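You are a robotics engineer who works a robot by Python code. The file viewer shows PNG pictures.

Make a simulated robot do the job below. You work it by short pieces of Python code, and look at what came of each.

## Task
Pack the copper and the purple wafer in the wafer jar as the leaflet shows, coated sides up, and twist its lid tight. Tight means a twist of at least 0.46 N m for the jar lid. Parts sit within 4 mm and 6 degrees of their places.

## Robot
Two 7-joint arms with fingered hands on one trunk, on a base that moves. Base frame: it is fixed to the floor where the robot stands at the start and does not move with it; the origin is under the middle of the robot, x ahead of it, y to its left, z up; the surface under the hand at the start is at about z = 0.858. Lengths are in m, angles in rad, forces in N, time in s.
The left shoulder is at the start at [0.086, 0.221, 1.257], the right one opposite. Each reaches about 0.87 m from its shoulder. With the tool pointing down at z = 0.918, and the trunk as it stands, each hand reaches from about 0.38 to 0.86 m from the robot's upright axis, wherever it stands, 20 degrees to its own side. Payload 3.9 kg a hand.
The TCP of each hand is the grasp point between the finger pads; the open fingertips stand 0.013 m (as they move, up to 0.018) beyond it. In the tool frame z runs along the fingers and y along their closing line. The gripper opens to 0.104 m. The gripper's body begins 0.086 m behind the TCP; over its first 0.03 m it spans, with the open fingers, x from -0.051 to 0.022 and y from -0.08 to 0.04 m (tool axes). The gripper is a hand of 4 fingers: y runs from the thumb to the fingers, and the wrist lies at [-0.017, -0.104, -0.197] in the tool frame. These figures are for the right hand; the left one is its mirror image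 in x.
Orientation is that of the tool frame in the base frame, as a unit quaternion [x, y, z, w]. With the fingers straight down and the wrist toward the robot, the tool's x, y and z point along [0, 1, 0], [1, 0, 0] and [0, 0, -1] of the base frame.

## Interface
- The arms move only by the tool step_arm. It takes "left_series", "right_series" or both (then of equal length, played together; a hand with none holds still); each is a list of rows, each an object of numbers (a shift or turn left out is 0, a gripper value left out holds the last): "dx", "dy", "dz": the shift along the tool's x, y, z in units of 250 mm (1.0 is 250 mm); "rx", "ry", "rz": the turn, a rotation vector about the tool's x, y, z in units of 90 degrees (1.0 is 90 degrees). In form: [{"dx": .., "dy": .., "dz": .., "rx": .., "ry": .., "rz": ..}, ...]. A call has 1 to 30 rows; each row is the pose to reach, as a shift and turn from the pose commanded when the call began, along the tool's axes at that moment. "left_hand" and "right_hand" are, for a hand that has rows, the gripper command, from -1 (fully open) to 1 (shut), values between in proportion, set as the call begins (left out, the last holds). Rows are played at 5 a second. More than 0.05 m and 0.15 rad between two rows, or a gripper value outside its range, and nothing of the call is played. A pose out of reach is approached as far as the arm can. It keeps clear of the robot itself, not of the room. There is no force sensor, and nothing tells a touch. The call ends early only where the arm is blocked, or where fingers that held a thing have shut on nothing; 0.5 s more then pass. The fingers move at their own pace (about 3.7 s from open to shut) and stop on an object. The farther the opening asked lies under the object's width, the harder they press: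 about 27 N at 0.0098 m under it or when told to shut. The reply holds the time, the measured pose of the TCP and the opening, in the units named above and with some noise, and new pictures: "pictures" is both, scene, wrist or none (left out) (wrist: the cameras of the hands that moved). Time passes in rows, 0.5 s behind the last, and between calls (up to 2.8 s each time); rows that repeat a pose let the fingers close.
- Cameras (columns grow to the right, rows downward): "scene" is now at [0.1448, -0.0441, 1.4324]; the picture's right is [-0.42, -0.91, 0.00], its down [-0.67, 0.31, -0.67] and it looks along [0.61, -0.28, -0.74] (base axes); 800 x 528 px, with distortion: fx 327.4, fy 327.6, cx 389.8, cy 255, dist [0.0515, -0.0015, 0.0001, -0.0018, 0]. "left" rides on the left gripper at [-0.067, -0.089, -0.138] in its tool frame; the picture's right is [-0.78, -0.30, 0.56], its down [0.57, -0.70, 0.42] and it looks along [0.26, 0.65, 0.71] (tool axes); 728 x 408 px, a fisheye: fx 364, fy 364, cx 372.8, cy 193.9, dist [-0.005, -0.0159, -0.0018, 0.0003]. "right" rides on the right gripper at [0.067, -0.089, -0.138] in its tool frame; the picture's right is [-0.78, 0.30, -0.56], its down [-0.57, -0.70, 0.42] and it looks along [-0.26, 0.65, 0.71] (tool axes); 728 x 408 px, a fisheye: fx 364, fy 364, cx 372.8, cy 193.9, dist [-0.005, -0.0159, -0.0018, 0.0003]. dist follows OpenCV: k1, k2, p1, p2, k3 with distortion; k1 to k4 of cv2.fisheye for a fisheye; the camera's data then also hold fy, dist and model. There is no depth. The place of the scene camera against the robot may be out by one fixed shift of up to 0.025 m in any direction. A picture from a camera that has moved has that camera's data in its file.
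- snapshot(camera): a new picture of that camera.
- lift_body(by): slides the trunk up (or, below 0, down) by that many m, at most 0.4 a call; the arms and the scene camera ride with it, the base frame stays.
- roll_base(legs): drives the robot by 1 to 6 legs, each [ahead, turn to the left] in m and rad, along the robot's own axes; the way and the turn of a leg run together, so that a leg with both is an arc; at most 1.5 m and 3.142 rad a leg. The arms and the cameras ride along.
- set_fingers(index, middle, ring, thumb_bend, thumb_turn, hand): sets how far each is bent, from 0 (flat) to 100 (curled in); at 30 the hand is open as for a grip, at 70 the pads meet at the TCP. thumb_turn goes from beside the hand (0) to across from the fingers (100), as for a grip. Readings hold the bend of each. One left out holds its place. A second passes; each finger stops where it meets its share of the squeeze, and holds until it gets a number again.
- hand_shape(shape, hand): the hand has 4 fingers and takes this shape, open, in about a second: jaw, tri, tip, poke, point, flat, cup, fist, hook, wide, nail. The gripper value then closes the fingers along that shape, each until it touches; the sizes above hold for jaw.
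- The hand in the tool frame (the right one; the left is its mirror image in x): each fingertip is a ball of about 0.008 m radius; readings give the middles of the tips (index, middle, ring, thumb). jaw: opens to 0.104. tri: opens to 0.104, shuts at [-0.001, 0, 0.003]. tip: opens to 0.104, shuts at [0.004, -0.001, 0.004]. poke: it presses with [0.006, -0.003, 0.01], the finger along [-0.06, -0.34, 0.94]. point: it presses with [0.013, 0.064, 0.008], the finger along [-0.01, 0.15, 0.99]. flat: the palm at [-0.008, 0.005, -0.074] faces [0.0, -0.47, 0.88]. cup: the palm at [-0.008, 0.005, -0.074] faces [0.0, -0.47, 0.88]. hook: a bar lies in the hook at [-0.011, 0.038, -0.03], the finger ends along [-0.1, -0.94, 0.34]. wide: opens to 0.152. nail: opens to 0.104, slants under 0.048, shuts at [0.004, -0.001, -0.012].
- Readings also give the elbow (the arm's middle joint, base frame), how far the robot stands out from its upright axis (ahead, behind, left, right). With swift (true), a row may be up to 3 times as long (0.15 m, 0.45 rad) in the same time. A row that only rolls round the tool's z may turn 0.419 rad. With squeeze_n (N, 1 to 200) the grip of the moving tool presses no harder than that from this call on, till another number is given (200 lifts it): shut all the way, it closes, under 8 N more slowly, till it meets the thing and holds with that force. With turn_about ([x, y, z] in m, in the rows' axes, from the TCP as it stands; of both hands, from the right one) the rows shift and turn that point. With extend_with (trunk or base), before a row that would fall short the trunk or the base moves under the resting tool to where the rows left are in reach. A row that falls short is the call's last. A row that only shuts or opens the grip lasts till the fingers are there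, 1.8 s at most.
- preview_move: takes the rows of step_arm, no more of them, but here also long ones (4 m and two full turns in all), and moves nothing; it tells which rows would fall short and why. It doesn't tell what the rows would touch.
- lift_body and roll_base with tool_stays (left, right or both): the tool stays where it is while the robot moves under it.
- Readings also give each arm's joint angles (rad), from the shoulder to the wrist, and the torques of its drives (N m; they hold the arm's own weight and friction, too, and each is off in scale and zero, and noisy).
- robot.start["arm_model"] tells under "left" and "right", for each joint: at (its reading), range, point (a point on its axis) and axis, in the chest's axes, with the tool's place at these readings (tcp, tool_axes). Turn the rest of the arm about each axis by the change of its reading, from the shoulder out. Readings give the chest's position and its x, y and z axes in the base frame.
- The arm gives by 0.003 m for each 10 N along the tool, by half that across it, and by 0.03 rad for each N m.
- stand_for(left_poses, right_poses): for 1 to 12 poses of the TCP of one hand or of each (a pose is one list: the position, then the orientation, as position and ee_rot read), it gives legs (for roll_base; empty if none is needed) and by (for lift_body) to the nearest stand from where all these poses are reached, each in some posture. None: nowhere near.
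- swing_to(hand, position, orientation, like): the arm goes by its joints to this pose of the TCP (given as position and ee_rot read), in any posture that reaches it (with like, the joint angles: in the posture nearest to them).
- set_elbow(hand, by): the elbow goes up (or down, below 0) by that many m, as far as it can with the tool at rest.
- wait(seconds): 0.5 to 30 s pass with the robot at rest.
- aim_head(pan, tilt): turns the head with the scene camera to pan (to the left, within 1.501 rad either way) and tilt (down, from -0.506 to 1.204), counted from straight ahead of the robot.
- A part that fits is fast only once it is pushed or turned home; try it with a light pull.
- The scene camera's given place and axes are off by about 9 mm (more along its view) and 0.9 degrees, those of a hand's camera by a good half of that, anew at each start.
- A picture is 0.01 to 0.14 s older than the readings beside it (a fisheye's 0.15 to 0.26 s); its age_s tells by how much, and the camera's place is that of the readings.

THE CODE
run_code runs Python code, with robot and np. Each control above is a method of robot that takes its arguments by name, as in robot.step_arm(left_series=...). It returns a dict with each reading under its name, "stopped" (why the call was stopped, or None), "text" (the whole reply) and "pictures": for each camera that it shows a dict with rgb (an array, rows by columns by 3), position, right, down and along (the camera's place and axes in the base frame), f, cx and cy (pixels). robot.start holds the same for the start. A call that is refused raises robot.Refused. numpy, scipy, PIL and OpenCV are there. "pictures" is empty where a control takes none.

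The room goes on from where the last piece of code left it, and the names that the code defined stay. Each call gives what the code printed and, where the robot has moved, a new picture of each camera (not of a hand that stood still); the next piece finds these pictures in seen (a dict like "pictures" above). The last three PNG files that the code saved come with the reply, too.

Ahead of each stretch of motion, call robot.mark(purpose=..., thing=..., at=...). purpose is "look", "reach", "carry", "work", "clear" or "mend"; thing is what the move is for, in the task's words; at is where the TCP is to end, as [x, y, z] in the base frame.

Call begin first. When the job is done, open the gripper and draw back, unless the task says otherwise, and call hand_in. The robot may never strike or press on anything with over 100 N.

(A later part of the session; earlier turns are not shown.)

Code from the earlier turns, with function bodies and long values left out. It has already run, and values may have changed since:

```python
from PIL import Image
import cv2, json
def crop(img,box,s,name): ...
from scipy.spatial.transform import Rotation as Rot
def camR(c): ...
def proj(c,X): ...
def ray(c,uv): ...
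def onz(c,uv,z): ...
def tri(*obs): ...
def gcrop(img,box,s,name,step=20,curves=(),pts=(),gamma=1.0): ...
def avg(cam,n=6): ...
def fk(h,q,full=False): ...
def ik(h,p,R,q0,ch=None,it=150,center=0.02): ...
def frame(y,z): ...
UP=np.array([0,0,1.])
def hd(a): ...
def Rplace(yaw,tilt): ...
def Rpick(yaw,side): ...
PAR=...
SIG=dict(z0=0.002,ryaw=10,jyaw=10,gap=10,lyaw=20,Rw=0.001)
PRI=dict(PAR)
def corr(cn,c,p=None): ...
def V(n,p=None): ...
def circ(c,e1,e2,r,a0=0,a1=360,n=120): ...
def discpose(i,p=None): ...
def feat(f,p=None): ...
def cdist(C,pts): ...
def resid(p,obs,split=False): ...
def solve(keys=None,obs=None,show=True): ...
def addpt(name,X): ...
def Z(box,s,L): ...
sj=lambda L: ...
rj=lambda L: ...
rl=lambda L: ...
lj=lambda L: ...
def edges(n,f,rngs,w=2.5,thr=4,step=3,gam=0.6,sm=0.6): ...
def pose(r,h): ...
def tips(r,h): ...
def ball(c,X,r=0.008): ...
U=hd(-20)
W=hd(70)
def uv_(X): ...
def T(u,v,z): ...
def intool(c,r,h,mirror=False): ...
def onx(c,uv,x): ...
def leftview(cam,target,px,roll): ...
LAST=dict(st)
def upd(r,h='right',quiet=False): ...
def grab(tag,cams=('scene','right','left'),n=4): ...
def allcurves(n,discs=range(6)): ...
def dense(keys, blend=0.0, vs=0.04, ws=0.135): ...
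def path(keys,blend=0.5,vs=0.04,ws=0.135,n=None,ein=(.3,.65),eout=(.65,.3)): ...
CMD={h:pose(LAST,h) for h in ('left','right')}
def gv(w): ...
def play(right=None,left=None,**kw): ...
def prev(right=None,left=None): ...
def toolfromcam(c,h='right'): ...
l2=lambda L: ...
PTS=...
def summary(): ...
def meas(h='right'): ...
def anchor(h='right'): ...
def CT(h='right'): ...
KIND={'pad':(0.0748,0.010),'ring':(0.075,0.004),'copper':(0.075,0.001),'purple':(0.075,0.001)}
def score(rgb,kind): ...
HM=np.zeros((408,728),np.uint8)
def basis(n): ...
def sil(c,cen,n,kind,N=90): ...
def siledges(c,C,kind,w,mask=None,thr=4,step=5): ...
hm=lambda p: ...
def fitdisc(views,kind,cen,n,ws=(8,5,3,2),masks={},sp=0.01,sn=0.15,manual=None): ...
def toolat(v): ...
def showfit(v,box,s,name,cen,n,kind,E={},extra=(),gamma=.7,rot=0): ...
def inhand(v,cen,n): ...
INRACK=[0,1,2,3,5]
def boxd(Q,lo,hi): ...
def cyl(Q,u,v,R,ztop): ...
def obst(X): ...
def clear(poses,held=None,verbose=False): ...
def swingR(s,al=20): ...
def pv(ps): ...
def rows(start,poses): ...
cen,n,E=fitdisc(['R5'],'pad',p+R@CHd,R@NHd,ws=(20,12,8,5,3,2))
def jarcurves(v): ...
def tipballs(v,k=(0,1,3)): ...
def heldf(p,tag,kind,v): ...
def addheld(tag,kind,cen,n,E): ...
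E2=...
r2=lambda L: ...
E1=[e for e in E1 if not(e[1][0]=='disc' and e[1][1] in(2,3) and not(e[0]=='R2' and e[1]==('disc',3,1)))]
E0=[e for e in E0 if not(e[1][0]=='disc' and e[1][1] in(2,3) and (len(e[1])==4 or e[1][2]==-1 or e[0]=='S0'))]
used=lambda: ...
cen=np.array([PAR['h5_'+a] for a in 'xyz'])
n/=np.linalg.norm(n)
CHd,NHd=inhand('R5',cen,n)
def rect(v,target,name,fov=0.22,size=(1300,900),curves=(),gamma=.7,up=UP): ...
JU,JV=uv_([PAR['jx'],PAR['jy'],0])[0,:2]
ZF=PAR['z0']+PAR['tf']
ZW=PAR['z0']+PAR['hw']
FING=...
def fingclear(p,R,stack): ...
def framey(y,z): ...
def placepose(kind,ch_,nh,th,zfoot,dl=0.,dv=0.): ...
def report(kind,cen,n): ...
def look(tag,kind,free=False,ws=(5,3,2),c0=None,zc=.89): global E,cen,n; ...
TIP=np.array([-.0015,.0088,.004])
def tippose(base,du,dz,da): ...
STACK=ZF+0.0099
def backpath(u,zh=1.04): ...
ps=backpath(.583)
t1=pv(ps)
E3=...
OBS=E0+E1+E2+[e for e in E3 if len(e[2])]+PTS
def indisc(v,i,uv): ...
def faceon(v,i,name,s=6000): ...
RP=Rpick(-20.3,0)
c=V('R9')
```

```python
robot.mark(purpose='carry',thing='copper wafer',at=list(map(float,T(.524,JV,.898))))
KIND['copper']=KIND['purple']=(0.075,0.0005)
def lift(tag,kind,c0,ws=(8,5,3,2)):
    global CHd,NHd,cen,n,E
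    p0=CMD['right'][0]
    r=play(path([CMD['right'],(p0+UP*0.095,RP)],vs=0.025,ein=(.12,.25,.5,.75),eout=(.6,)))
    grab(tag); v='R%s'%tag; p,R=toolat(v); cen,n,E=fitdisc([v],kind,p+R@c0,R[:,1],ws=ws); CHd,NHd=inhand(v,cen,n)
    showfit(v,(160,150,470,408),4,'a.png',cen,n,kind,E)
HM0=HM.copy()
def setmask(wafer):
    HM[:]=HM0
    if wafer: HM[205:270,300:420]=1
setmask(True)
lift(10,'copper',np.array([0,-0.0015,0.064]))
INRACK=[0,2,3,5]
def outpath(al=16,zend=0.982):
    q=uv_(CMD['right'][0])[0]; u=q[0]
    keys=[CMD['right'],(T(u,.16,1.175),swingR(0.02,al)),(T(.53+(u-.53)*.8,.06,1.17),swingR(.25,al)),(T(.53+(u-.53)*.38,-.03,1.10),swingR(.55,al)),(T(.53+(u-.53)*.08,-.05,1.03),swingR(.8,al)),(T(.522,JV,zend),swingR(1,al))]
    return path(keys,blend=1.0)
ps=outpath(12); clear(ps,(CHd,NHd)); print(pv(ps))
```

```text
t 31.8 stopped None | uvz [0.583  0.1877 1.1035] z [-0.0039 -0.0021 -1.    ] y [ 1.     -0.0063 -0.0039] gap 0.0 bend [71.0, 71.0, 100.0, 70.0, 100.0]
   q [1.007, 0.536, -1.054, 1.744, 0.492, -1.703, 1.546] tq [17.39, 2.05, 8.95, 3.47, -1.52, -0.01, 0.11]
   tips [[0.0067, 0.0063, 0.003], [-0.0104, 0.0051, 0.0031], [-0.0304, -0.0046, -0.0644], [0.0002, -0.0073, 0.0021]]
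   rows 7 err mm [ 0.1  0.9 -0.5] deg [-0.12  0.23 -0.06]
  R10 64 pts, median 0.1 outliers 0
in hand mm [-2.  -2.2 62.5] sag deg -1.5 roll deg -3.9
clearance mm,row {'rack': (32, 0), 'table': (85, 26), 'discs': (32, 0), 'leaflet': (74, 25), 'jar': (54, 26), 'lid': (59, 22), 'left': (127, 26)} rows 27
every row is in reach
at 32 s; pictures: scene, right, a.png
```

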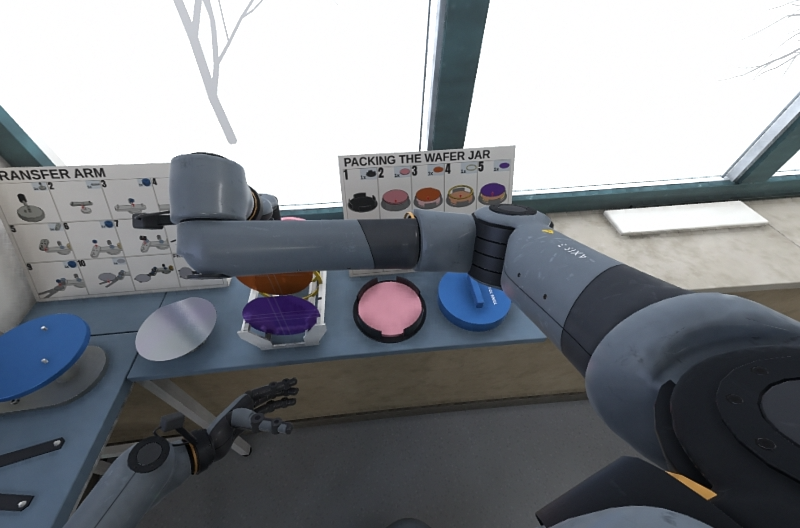

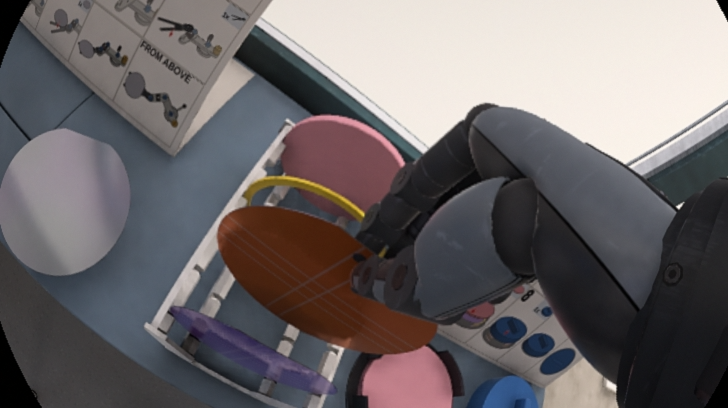

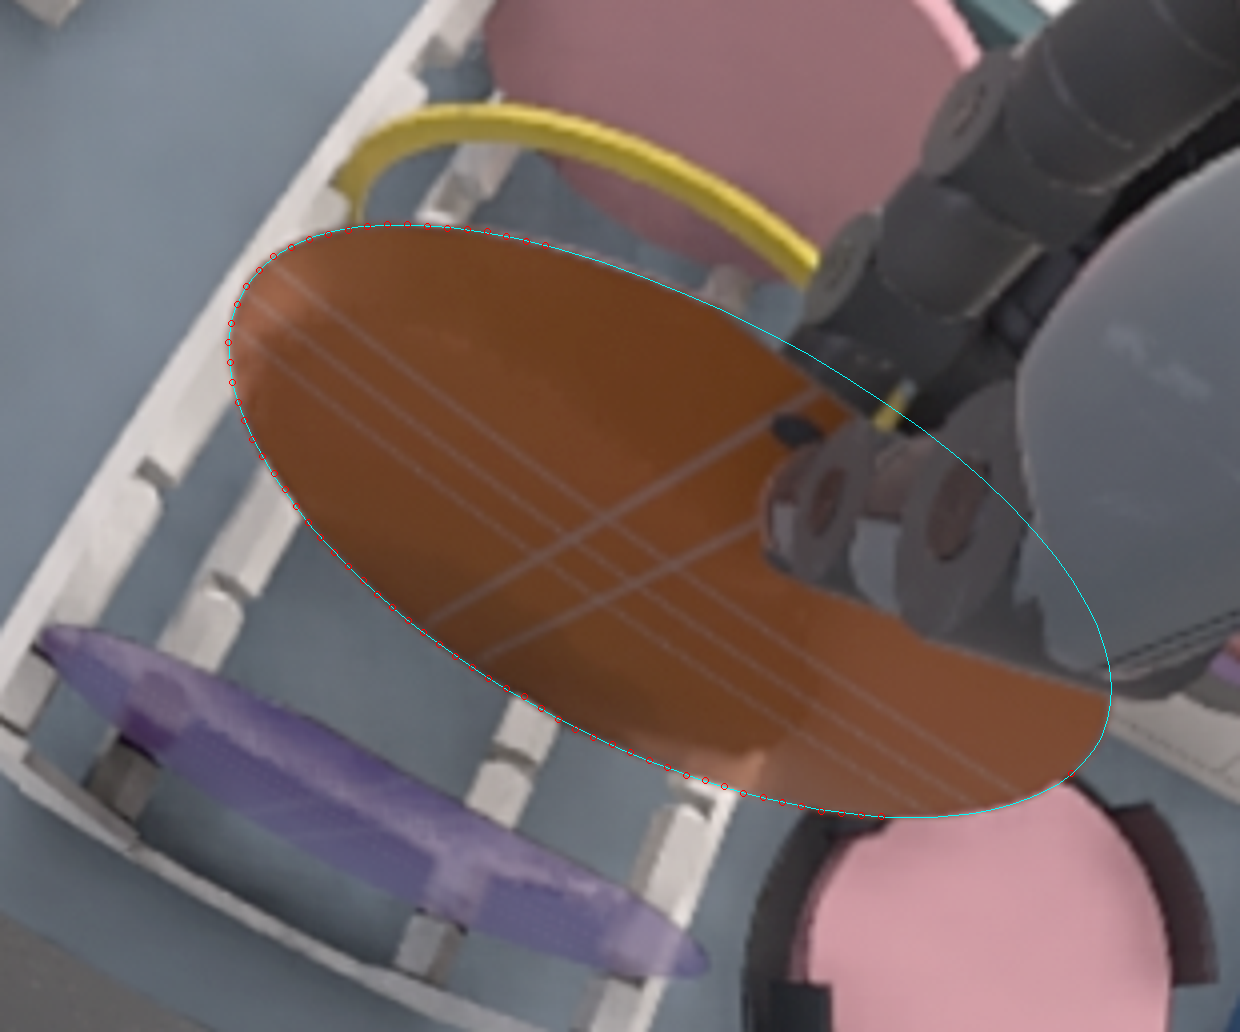

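```python
r=play(ps)
CHd,NHd=look(11,'copper',ws=(20,12,8,5,3,2),zc=.94)
c=V('S11'); gcrop(c['rgb'],(335,245,445,355),8,'c.png',0,[sil(c,cen,n,'copper')],gamma=.6)
```

```text
t 37.6 stopped None | uvz [ 0.5226 -0.0399  0.9821] z [ 0.9774 -0.0056 -0.2114] y [-0.2114  0.0027 -0.9774] gap 0.0 bend [71.0, 71.0, 100.0, 70.0, 100.0]
   q [1.019, 1.112, -1.906, 2.243, 0.108, -1.37, -0.902] tq [11.1, 5.59, 6.4, 3.98, -1.23, -0.48, 0.06]
   tips [[0.0067, 0.0063, 0.003], [-0.0104, 0.0051, 0.0031], [-0.0304, -0.0046, -0.0644], [0.0007, -0.0079, 0.0028]]
   rows 27 err mm [ 0.6 -1.4  0.1] deg [ 0.09  0.21 -0.15]
tool [ 0.5215 -0.0395  0.9821] {'table': np.float64(85.7), 'plate': np.float64(84.1), 'stack': np.float64(77.1)}
  R11 69 pts, median 0.11 outliers 0
in hand mm [-1.9  4.2 63.2] sag deg 4.6 roll deg -4.6
centre off jar mm [-5.4  0.4 93.2] tilt,roll [16.7 -4.7] foot [-8.6  2.3 71.5] near [ -2.3  -1.4 114.4]
at 38 s; pictures: scene, right, a.png, b.png, c.png
```

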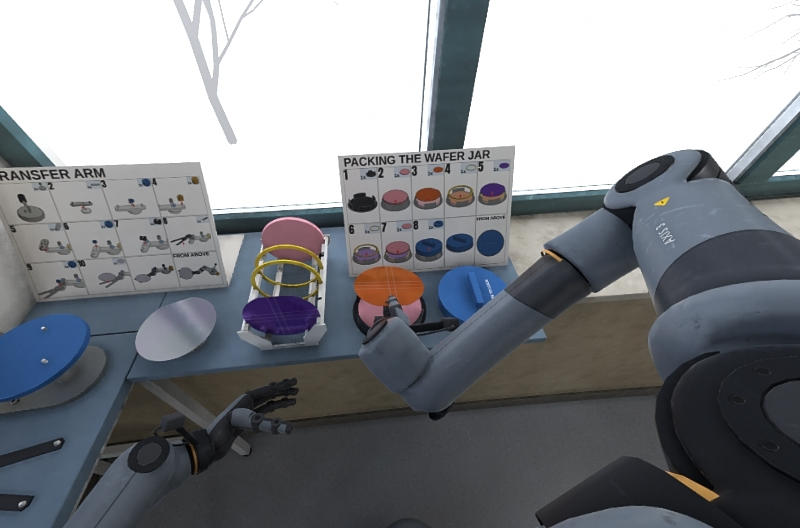

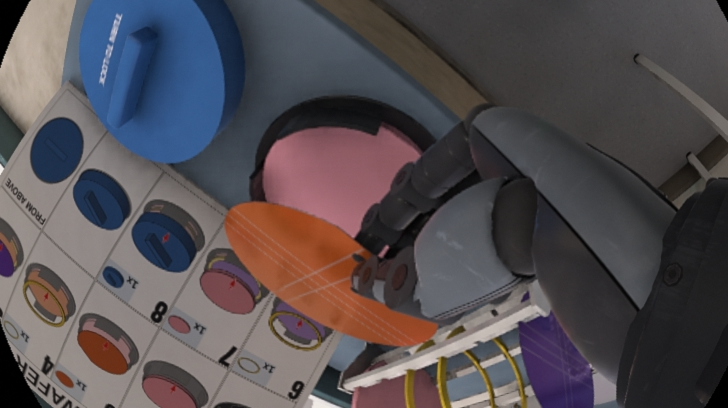

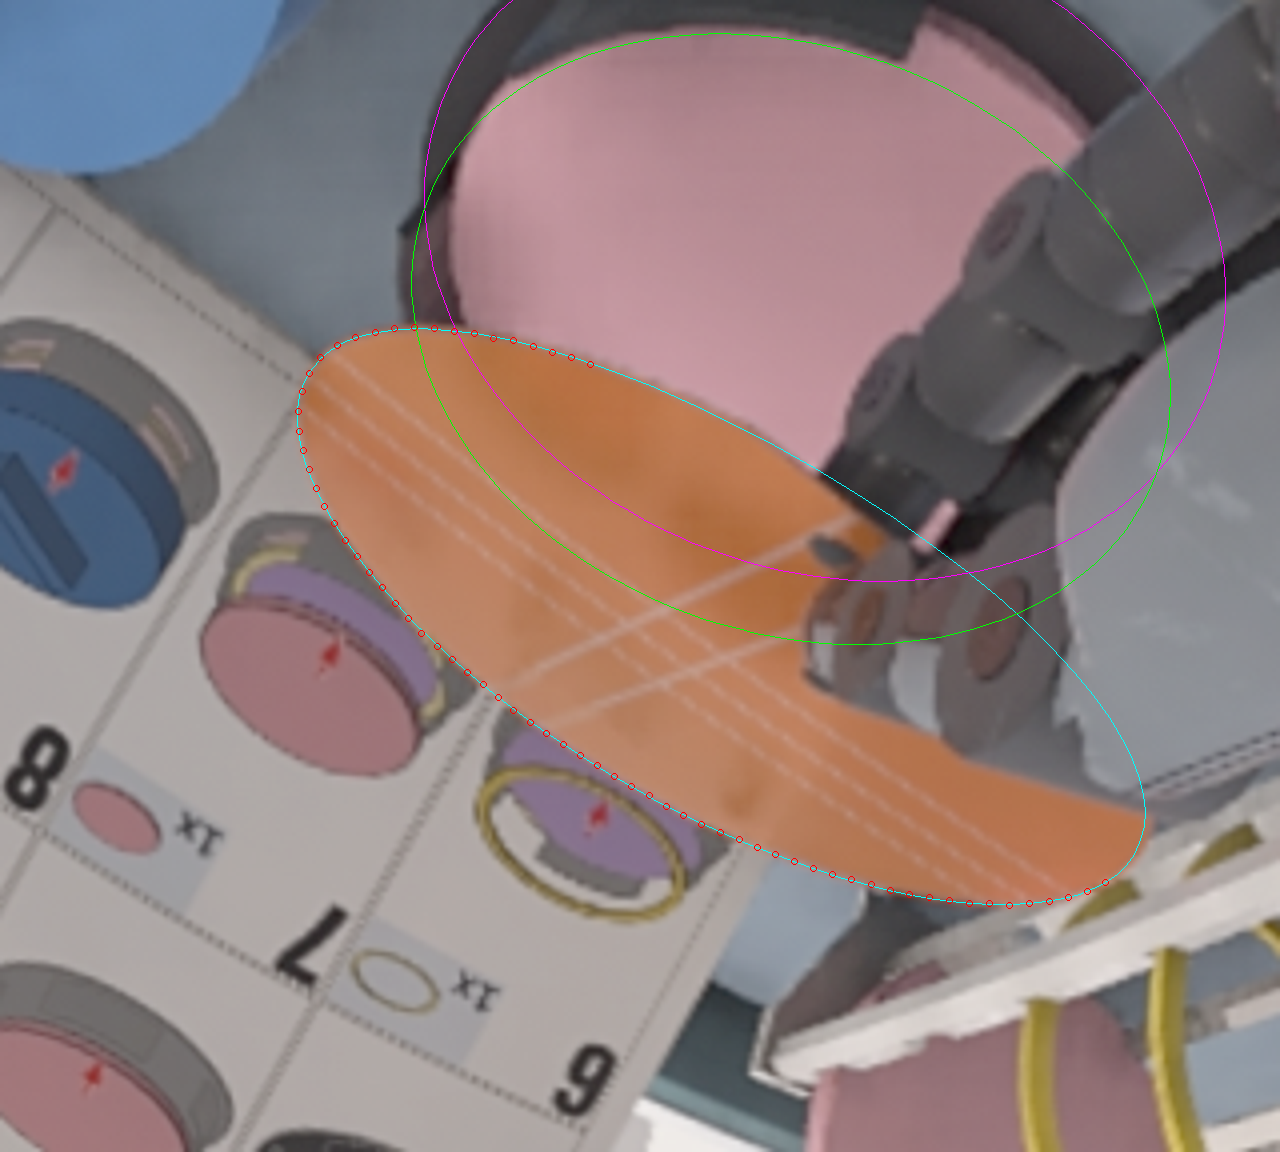

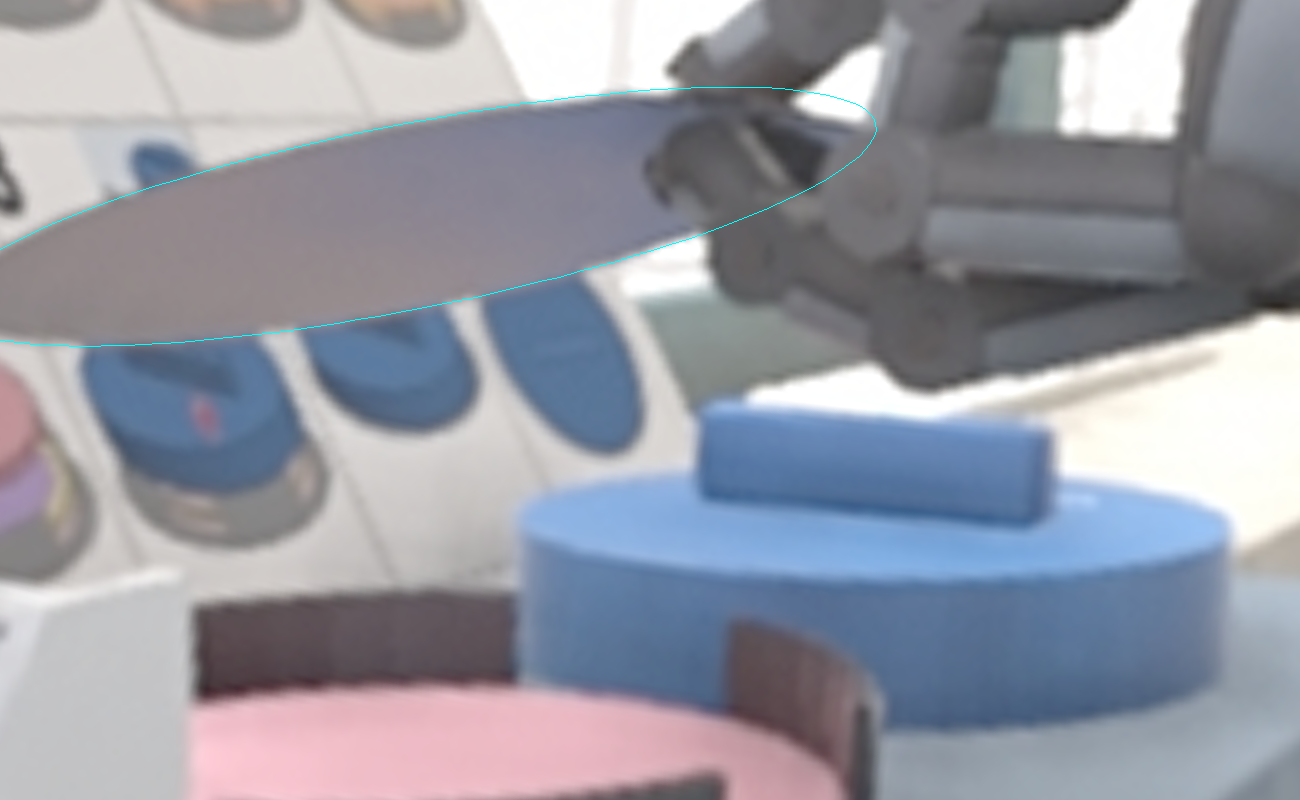

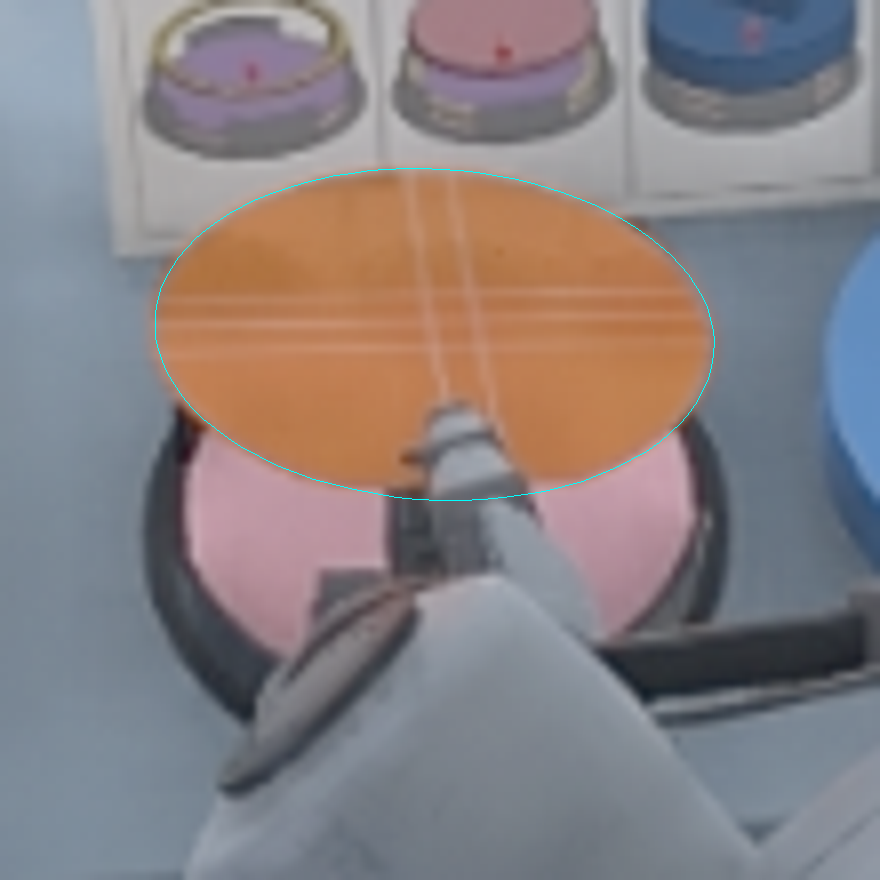

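```python
FING0=FING.copy()
def setfing():
    global TIP
    t=np.array(LAST['right_fingertips']); FING[:]=FING0
    for k,j in ((0,1),(5,0)):
        FING[k:k+5,1]+=(t[j,1]-.0088)*np.array([1,.85,.7,.5,.35])
    TIP=np.array([-.0015,t[:2,1].mean(),.004])
setfing()
def jarcheck(v):
    ob=[edges(v,('floor',1),[(75,105),(-105,-65)],step=4,w=2),edges(v,('floor',0),[(110,135),(225,250)],step=4,w=2)]
    print('jar residual px',[r.mean().round(2) for r in resid(PAR,ob,True)],[r.std().round(2) for r in resid(PAR,ob,True)])
jarcheck('S10')
anchor()
def setdown(kind,th,dl=0.):
    end=placepose(kind,CHd,NHd,th,STACK+0.0008,dl); print(uv_(end[0]),fingclear(*end,STACK))
    assert min(fingclear(*end,STACK).values())>1.8
    mid=placepose(kind,CHd,NHd,th+2,ZW+0.002,dl-0.002)
    return play(path([CMD['right'],mid,end],vs=0.015,blend=.5,ein=(.5,),eout=(.7,.45,.25,.1)))
r=setdown('copper',12.5)
look(12,'copper')
```

```text
jar residual px [np.float64(0.01), np.float64(-0.31)] [np.float64(0.08), np.float64(0.15)]
anchor [ 0.5219 -0.0397  0.9821] shift mm [-0.1 -1.2  0.1] deg [ 0.03  0.18 -0.18]
[[ 0.5276 -0.0395  0.9017]] {'table': np.float64(3.3), 'plate': np.float64(2.3), 'stack': np.float64(0.1)}
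Traceback (most recent call last):
  File "code27", line 20, in <module>
    r=setdown('copper',12.5)
  File "code27", line 17, in setdown
    assert min(fingclear(*end,STACK).values())>1.8
           ^^^^^^^^^^^^^^^^^^^^^^^^^^^^^^^^^^^^^^^
AssertionError
at 38 s; pictures: none, as the robot has not moved
```

```python
for th in (13,13.5,14,14.5):
    end=placepose('copper',CHd,NHd,th,STACK+0.0008); print(th,uv_(end[0]),np.degrees(np.arcsin(-end[1][2,2])).round(1),fingclear(*end,STACK))
print(uv_(end[0]+FING[:,:3]@end[1].T))
r=setdown('copper',13.6)
look(12,'copper')
```

```text
13 [[ 0.5279 -0.0395  0.9029]] 8.4 {'table': np.float64(4.7), 'plate': np.float64(3.6), 'stack': np.float64(1.1)}
13.5 [[ 0.5282 -0.0395  0.9041]] 8.9 {'table': np.float64(6.2), 'plate': np.float64(4.9), 'stack': np.float64(2.2)}
14 [[ 0.5284 -0.0395  0.9052]] 9.4 {'table': np.float64(7.7), 'plate': np.float64(6.2), 'stack': np.float64(3.4)}
14.5 [[ 0.5287 -0.0395  0.9064]] 9.9 {'table': np.float64(9.2), 'plate': np.float64(7.6), 'stack': np.float64(4.6)}
[[ 0.5317 -0.029   0.8998]
 [ 0.5262 -0.0296  0.8935]
 [ 0.5209 -0.0301  0.8873]
 [ 0.5073 -0.0306  0.8825]
 [ 0.4943 -0.0311  0.8779]
 [ 0.5317 -0.048   0.9002]
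 [ 0.5262 -0.0486  0.894 ]
 [ 0.5209 -0.0491  0.8879]
 [ 0.5074 -0.0496  0.8834]
 [ 0.4945 -0.0501  0.879 ]]
[[ 0.5282 -0.0395  0.9043]] {'table': np.float64(6.5), 'plate': np.float64(5.1), 'stack': np.float64(2.5)}
t 39.9 stopped None | uvz [ 0.528  -0.0383  0.9043] z [ 0.9877 -0.0042 -0.1563] y [-0.1561 -0.0783 -0.9846] gap 0.0 bend [70.0, 71.0, 100.0, 71.0, 100.0]
   q [0.92, 0.915, -1.958, 1.957, 0.017, -1.363, -0.864] tq [11.51, 4.19, 5.63, 3.46, -1.23, -0.7, 0.07]
   tips [[0.0066, 0.0058, 0.0038], [-0.0104, 0.0051, 0.0031], [-0.0297, -0.0041, -0.0638], [-0.0005, -0.0067, 0.002]]
   rows 9 err mm [-0.3  1.2 -0. ] deg [ 0.07 -0.04 -0.06]
tool [ 0.5272 -0.0381  0.9044] {'table': np.float64(6.7), 'plate': np.float64(5.8), 'stack': np.float64(3.2)}
  R12 29 pts, median 0.18 outliers 1
in hand mm [-2.6  5.4 71.5] sag deg -0.8 roll deg -4.7
centre off jar mm [ 9.2  2.1 16.2] tilt,roll [ 8.3 -0.1] foot [8.4 2.2 5.2] near [10.   2.1 26.7]
at 40 s; pictures: scene, right, a.png, b.png
```

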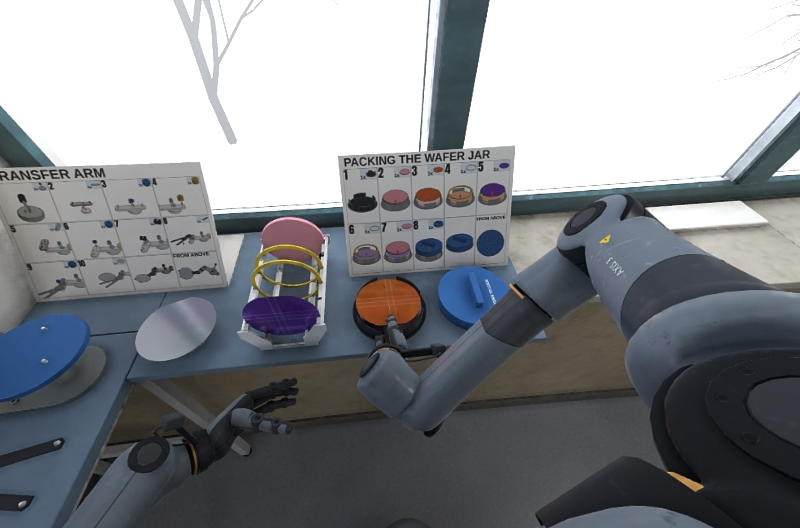

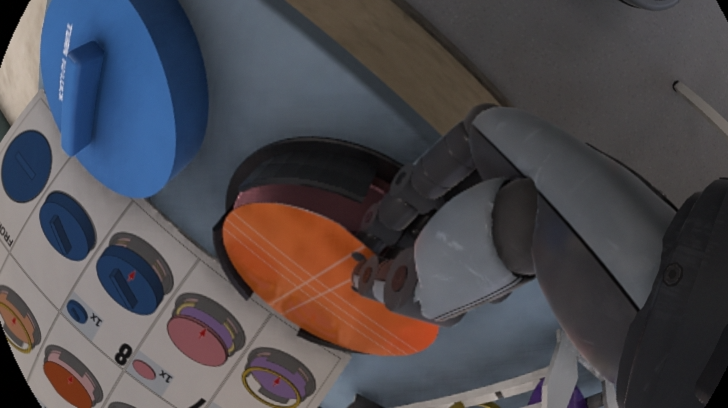

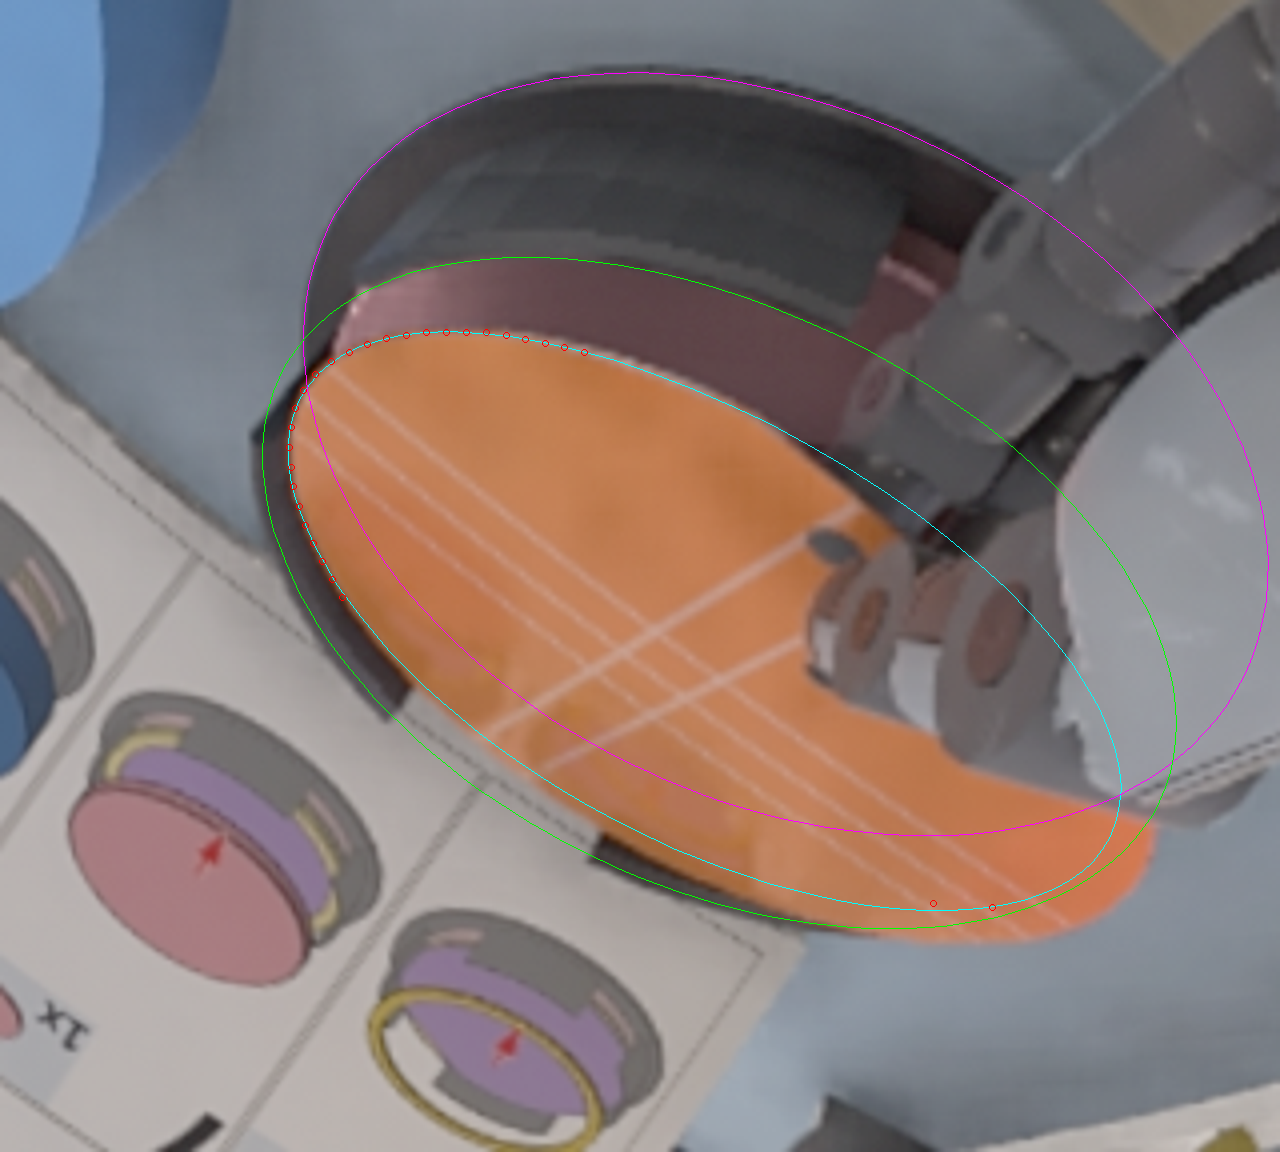

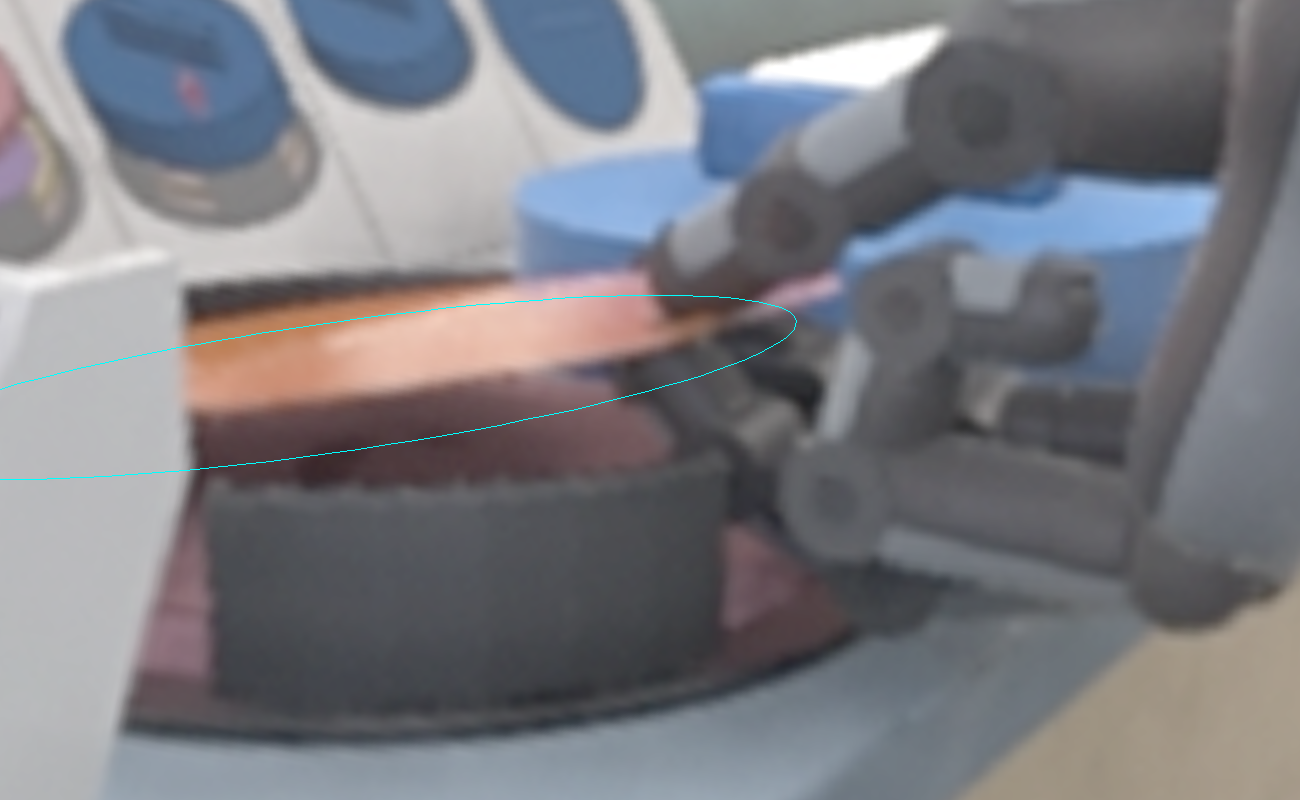

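```python
p,R=toolat('R12')
cen,n,E=fitdisc(['R12'],'copper',p+R@[-.002,-.002,.063],R@[-.06,1,.03],ws=(12,8,5,3,2)); n=n*np.sign(-n[2]); inhand('R12',cen,n); report('copper',cen,n)
sm=lambda q:q[1]>310
cen2,n2,E2_=fitdisc(['R12','S12'],'copper',cen,n,ws=(3,2),masks={'S12':sm}); report('copper',cen2,n2)
def rimrep(cen,n,kind):
    Rr,t=KIND[kind]; D=framey(n,U)
    for a in (-160,-135,-108,-72,-45,-18,18,45,72,108,135,160):
        X=uv_(cen+D@[-Rr*np.sin(np.radians(a)),t/2,Rr*np.cos(np.radians(a))])[0]; print(a,'r %.1f'%(1000*np.hypot(X[0]-JU,X[1]-JV)),'over wall top %.1f'%(1000*(X[2]-ZW)),end=' | ')
    print()
rimrep(cen,n,'copper')
showfit('R12',(190,120,470,380),4.5,'a.png',cen,n,'copper',E,jarcurves('R12')+[proj(V('R12'),feat(('wall',1,1)))],gamma=.6)
c=V('S12'); gcrop(c['rgb'],(345,265,435,345),13,'b.png',0,[sil(c,cen,n,'copper')]+jarcurves('S12'),gamma=.6)
e1,e2=basis(n); rect('L12',T(.54,JV,.89),'c.png',0.2,(1300,600),[circ(cen,e1,e2,.075),feat(('wall',0,1))],gamma=.6);
```

```text
R12 73 pts, median 0.1 outliers 0
in hand mm [-2.7 -0.9 62.3] sag deg -0.2 roll deg -6.3
centre off jar mm [ 1.1  2.7 23.8] tilt,roll [ 8.9 -1.7] foot [ 0.2  3.1 12. ] near [ 2.   2.4 35.1]
  R12 73 pts, median 0.11 outliers 0
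  S12 21 pts, median 0.11 outliers 0
centre off jar mm [ 1.1  2.7 23.8] tilt,roll [ 8.9 -1.8] foot [ 0.2  3.1 12. ] near [ 2.   2.4 35.1]
-160 r 72.4 over wall top 14.0 | -135 r 72.0 over wall top 10.5 | -108 r 72.0 over wall top 5.3 | -72 r 72.5 over wall top -1.8 | -45 r 73.2 over wall top -5.9 | -18 r 74.3 over wall top -7.8 | 18 r 76.2 over wall top -6.4 | 45 r 77.4 over wall top -2.6 | 72 r 77.9 over wall top 2.6 | 108 r 77.1 over wall top 9.7 | 135 r 75.6 over wall top 13.8 | 160 r 74.1 over wall top 15.6 |
at 40 s; pictures: a.png, b.png, c.png
```

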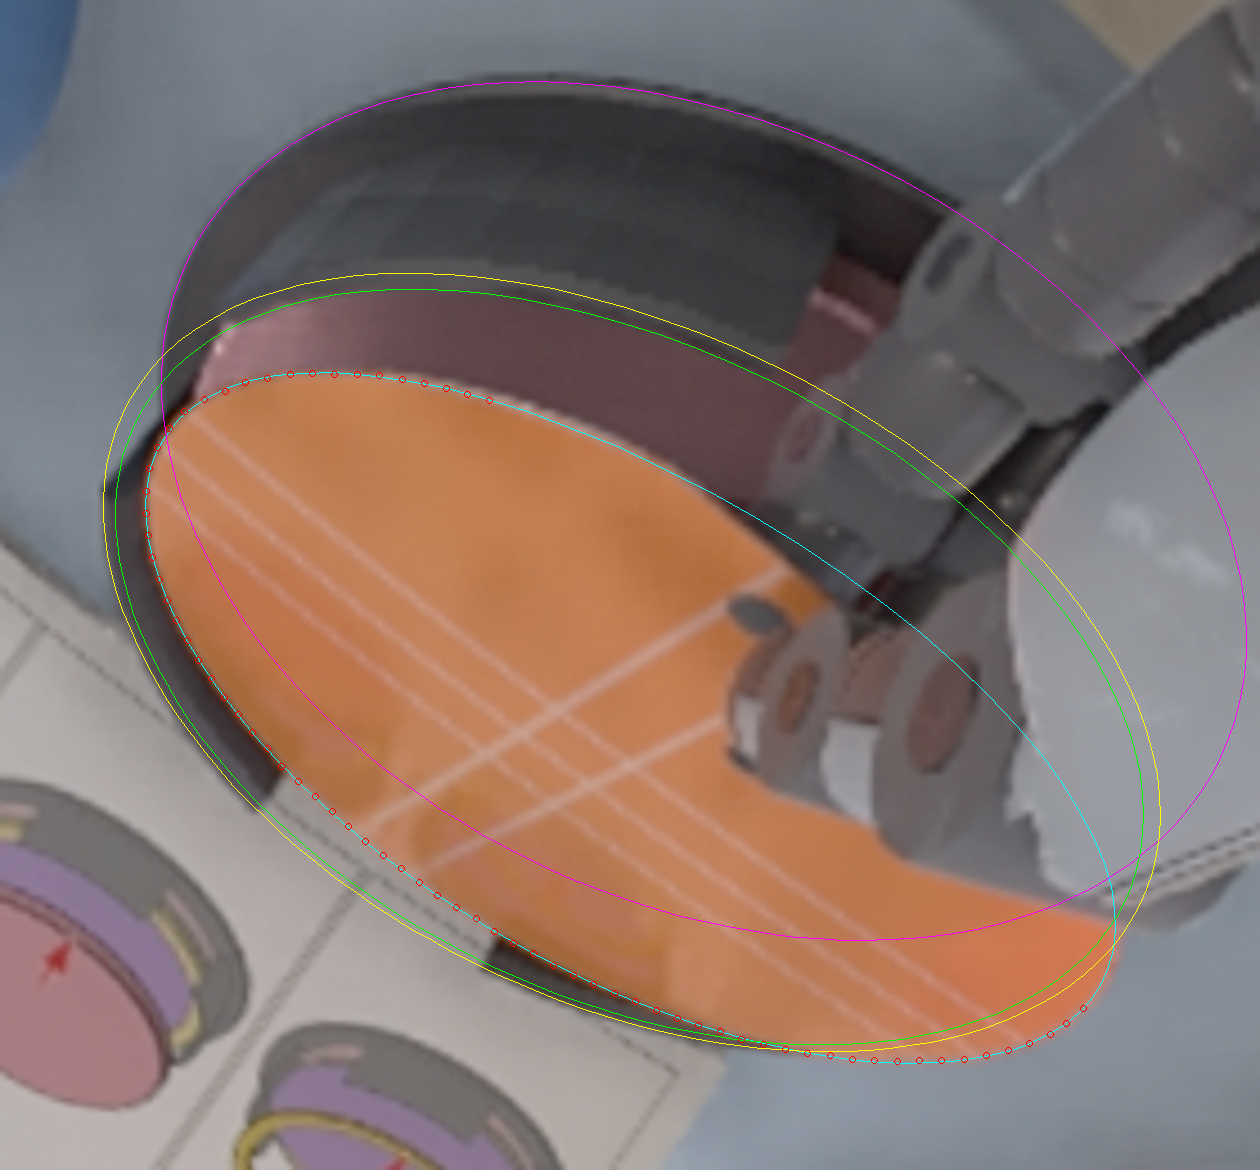

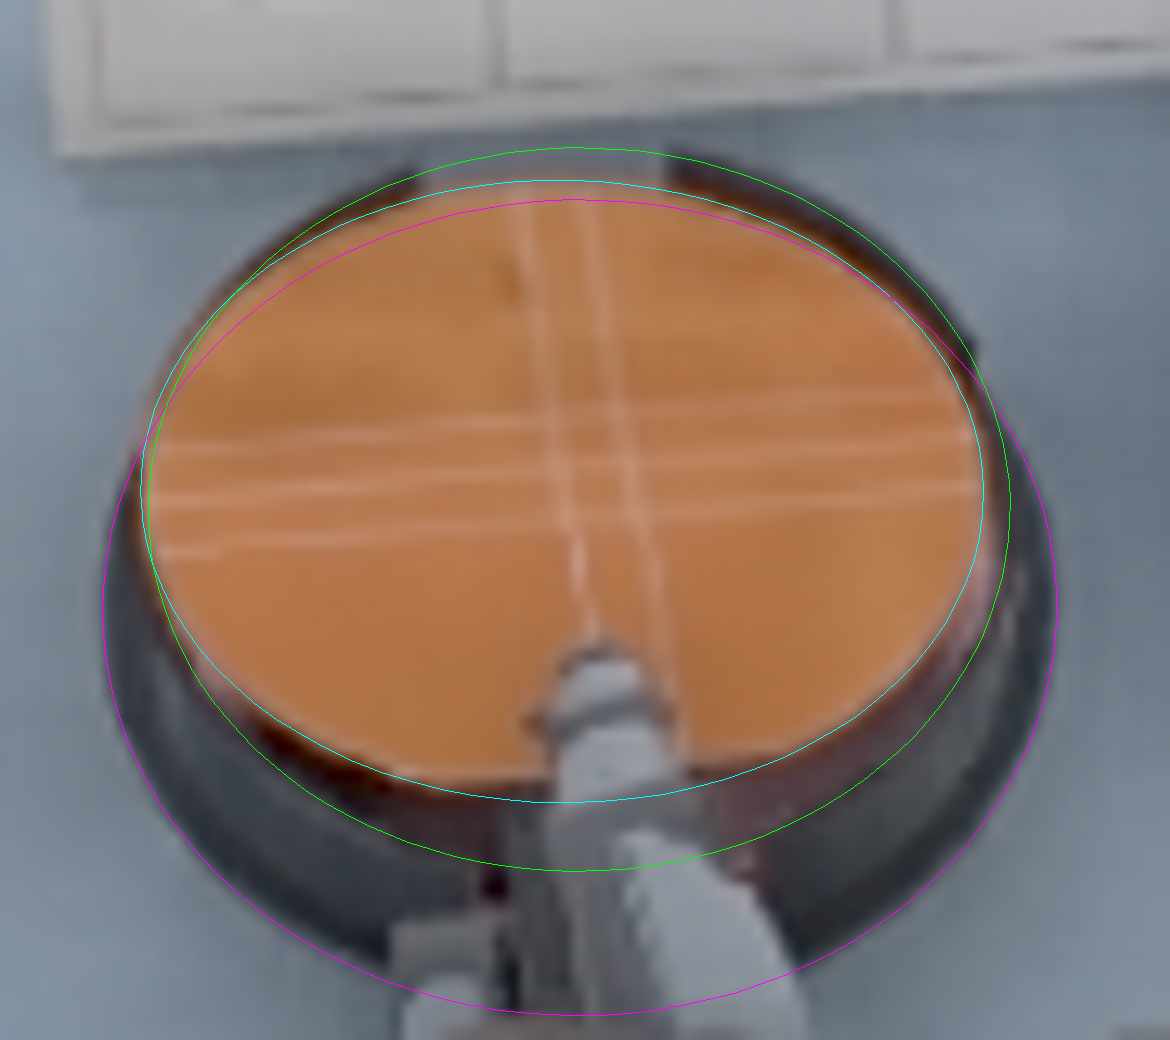

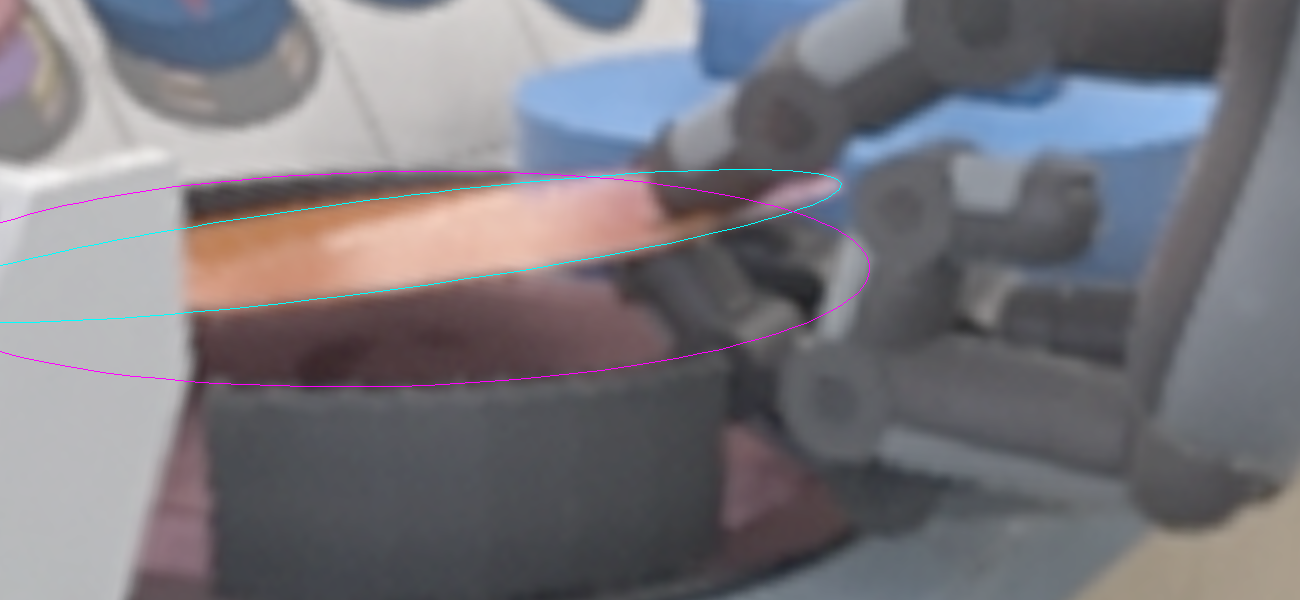

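```python
p,R=CMD['right']; tgt=p-W*0.0027-U*0.0005
robot.mark(purpose='mend',thing='copper wafer',at=list(map(float,tgt)))
r=play([(p+(tgt-p)*s,R) for s in (.35,.7,1,1)])
look(13,'copper',ws=(12,8,5,3,2)); rimrep(cen,n,'copper')
def scene(tag,kind):
    c=V('S%s'%tag); gcrop(c['rgb'],(345,265,435,350),10,'c.png',0,[sil(c,cen,n,kind)]+jarcurves('S%s'%tag),gamma=.6)
scene(13,'copper')
```

```text
t 40.7 stopped None | uvz [ 0.5286 -0.0407  0.9039] z [ 0.9874 -0.0063 -0.1581] y [-0.1581 -0.0784 -0.9843] gap 0.0 bend [70.0, 71.0, 100.0, 71.0, 100.0]
   q [0.918, 0.92, -1.96, 1.957, 0.012, -1.36, -0.862] tq [11.4, 5.1, 5.63, 3.96, -1.1, -0.65, 0.01]
   tips [[0.0066, 0.0058, 0.0038], [-0.0104, 0.0051, 0.0031], [-0.0297, -0.0041, -0.0638], [-0.0005, -0.0067, 0.002]]
   rows 4 err mm [ 0.9  1.6 -0.4] deg [ 0.04  0.07 -0.17]
tool [ 0.5279 -0.0396  0.9043] {'table': np.float64(6.6), 'plate': np.float64(5.3), 'stack': np.float64(2.7)}
  R13 71 pts, median 0.1 outliers 0
in hand mm [-3.3  1.1 62.4] sag deg 1.7 roll deg -5.9
centre off jar mm [ 1.6  1.8 21.8] tilt,roll [10.7 -1.4] foot [0.2 2.1 7.6] near [ 2.8  1.4 35.5]
-160 r 71.9 over wall top 14.4 | -135 r 72.2 over wall top 10.5 | -108 r 72.8 over wall top 4.5 | -72 r 73.6 over wall top -4.2 | -45 r 74.0 over wall top -9.2 | -18 r 74.7 over wall top -11.9 | 18 r 75.9 over wall top -10.7 | 45 r 76.8 over wall top -6.6 | 72 r 77.1 over wall top -0.6 | 108 r 76.0 over wall top 8.0 | 135 r 74.4 over wall top 13.1 | 160 r 72.9 over wall top 15.6 |
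at 41 s; pictures: scene, a.png, b.png, c.png
```

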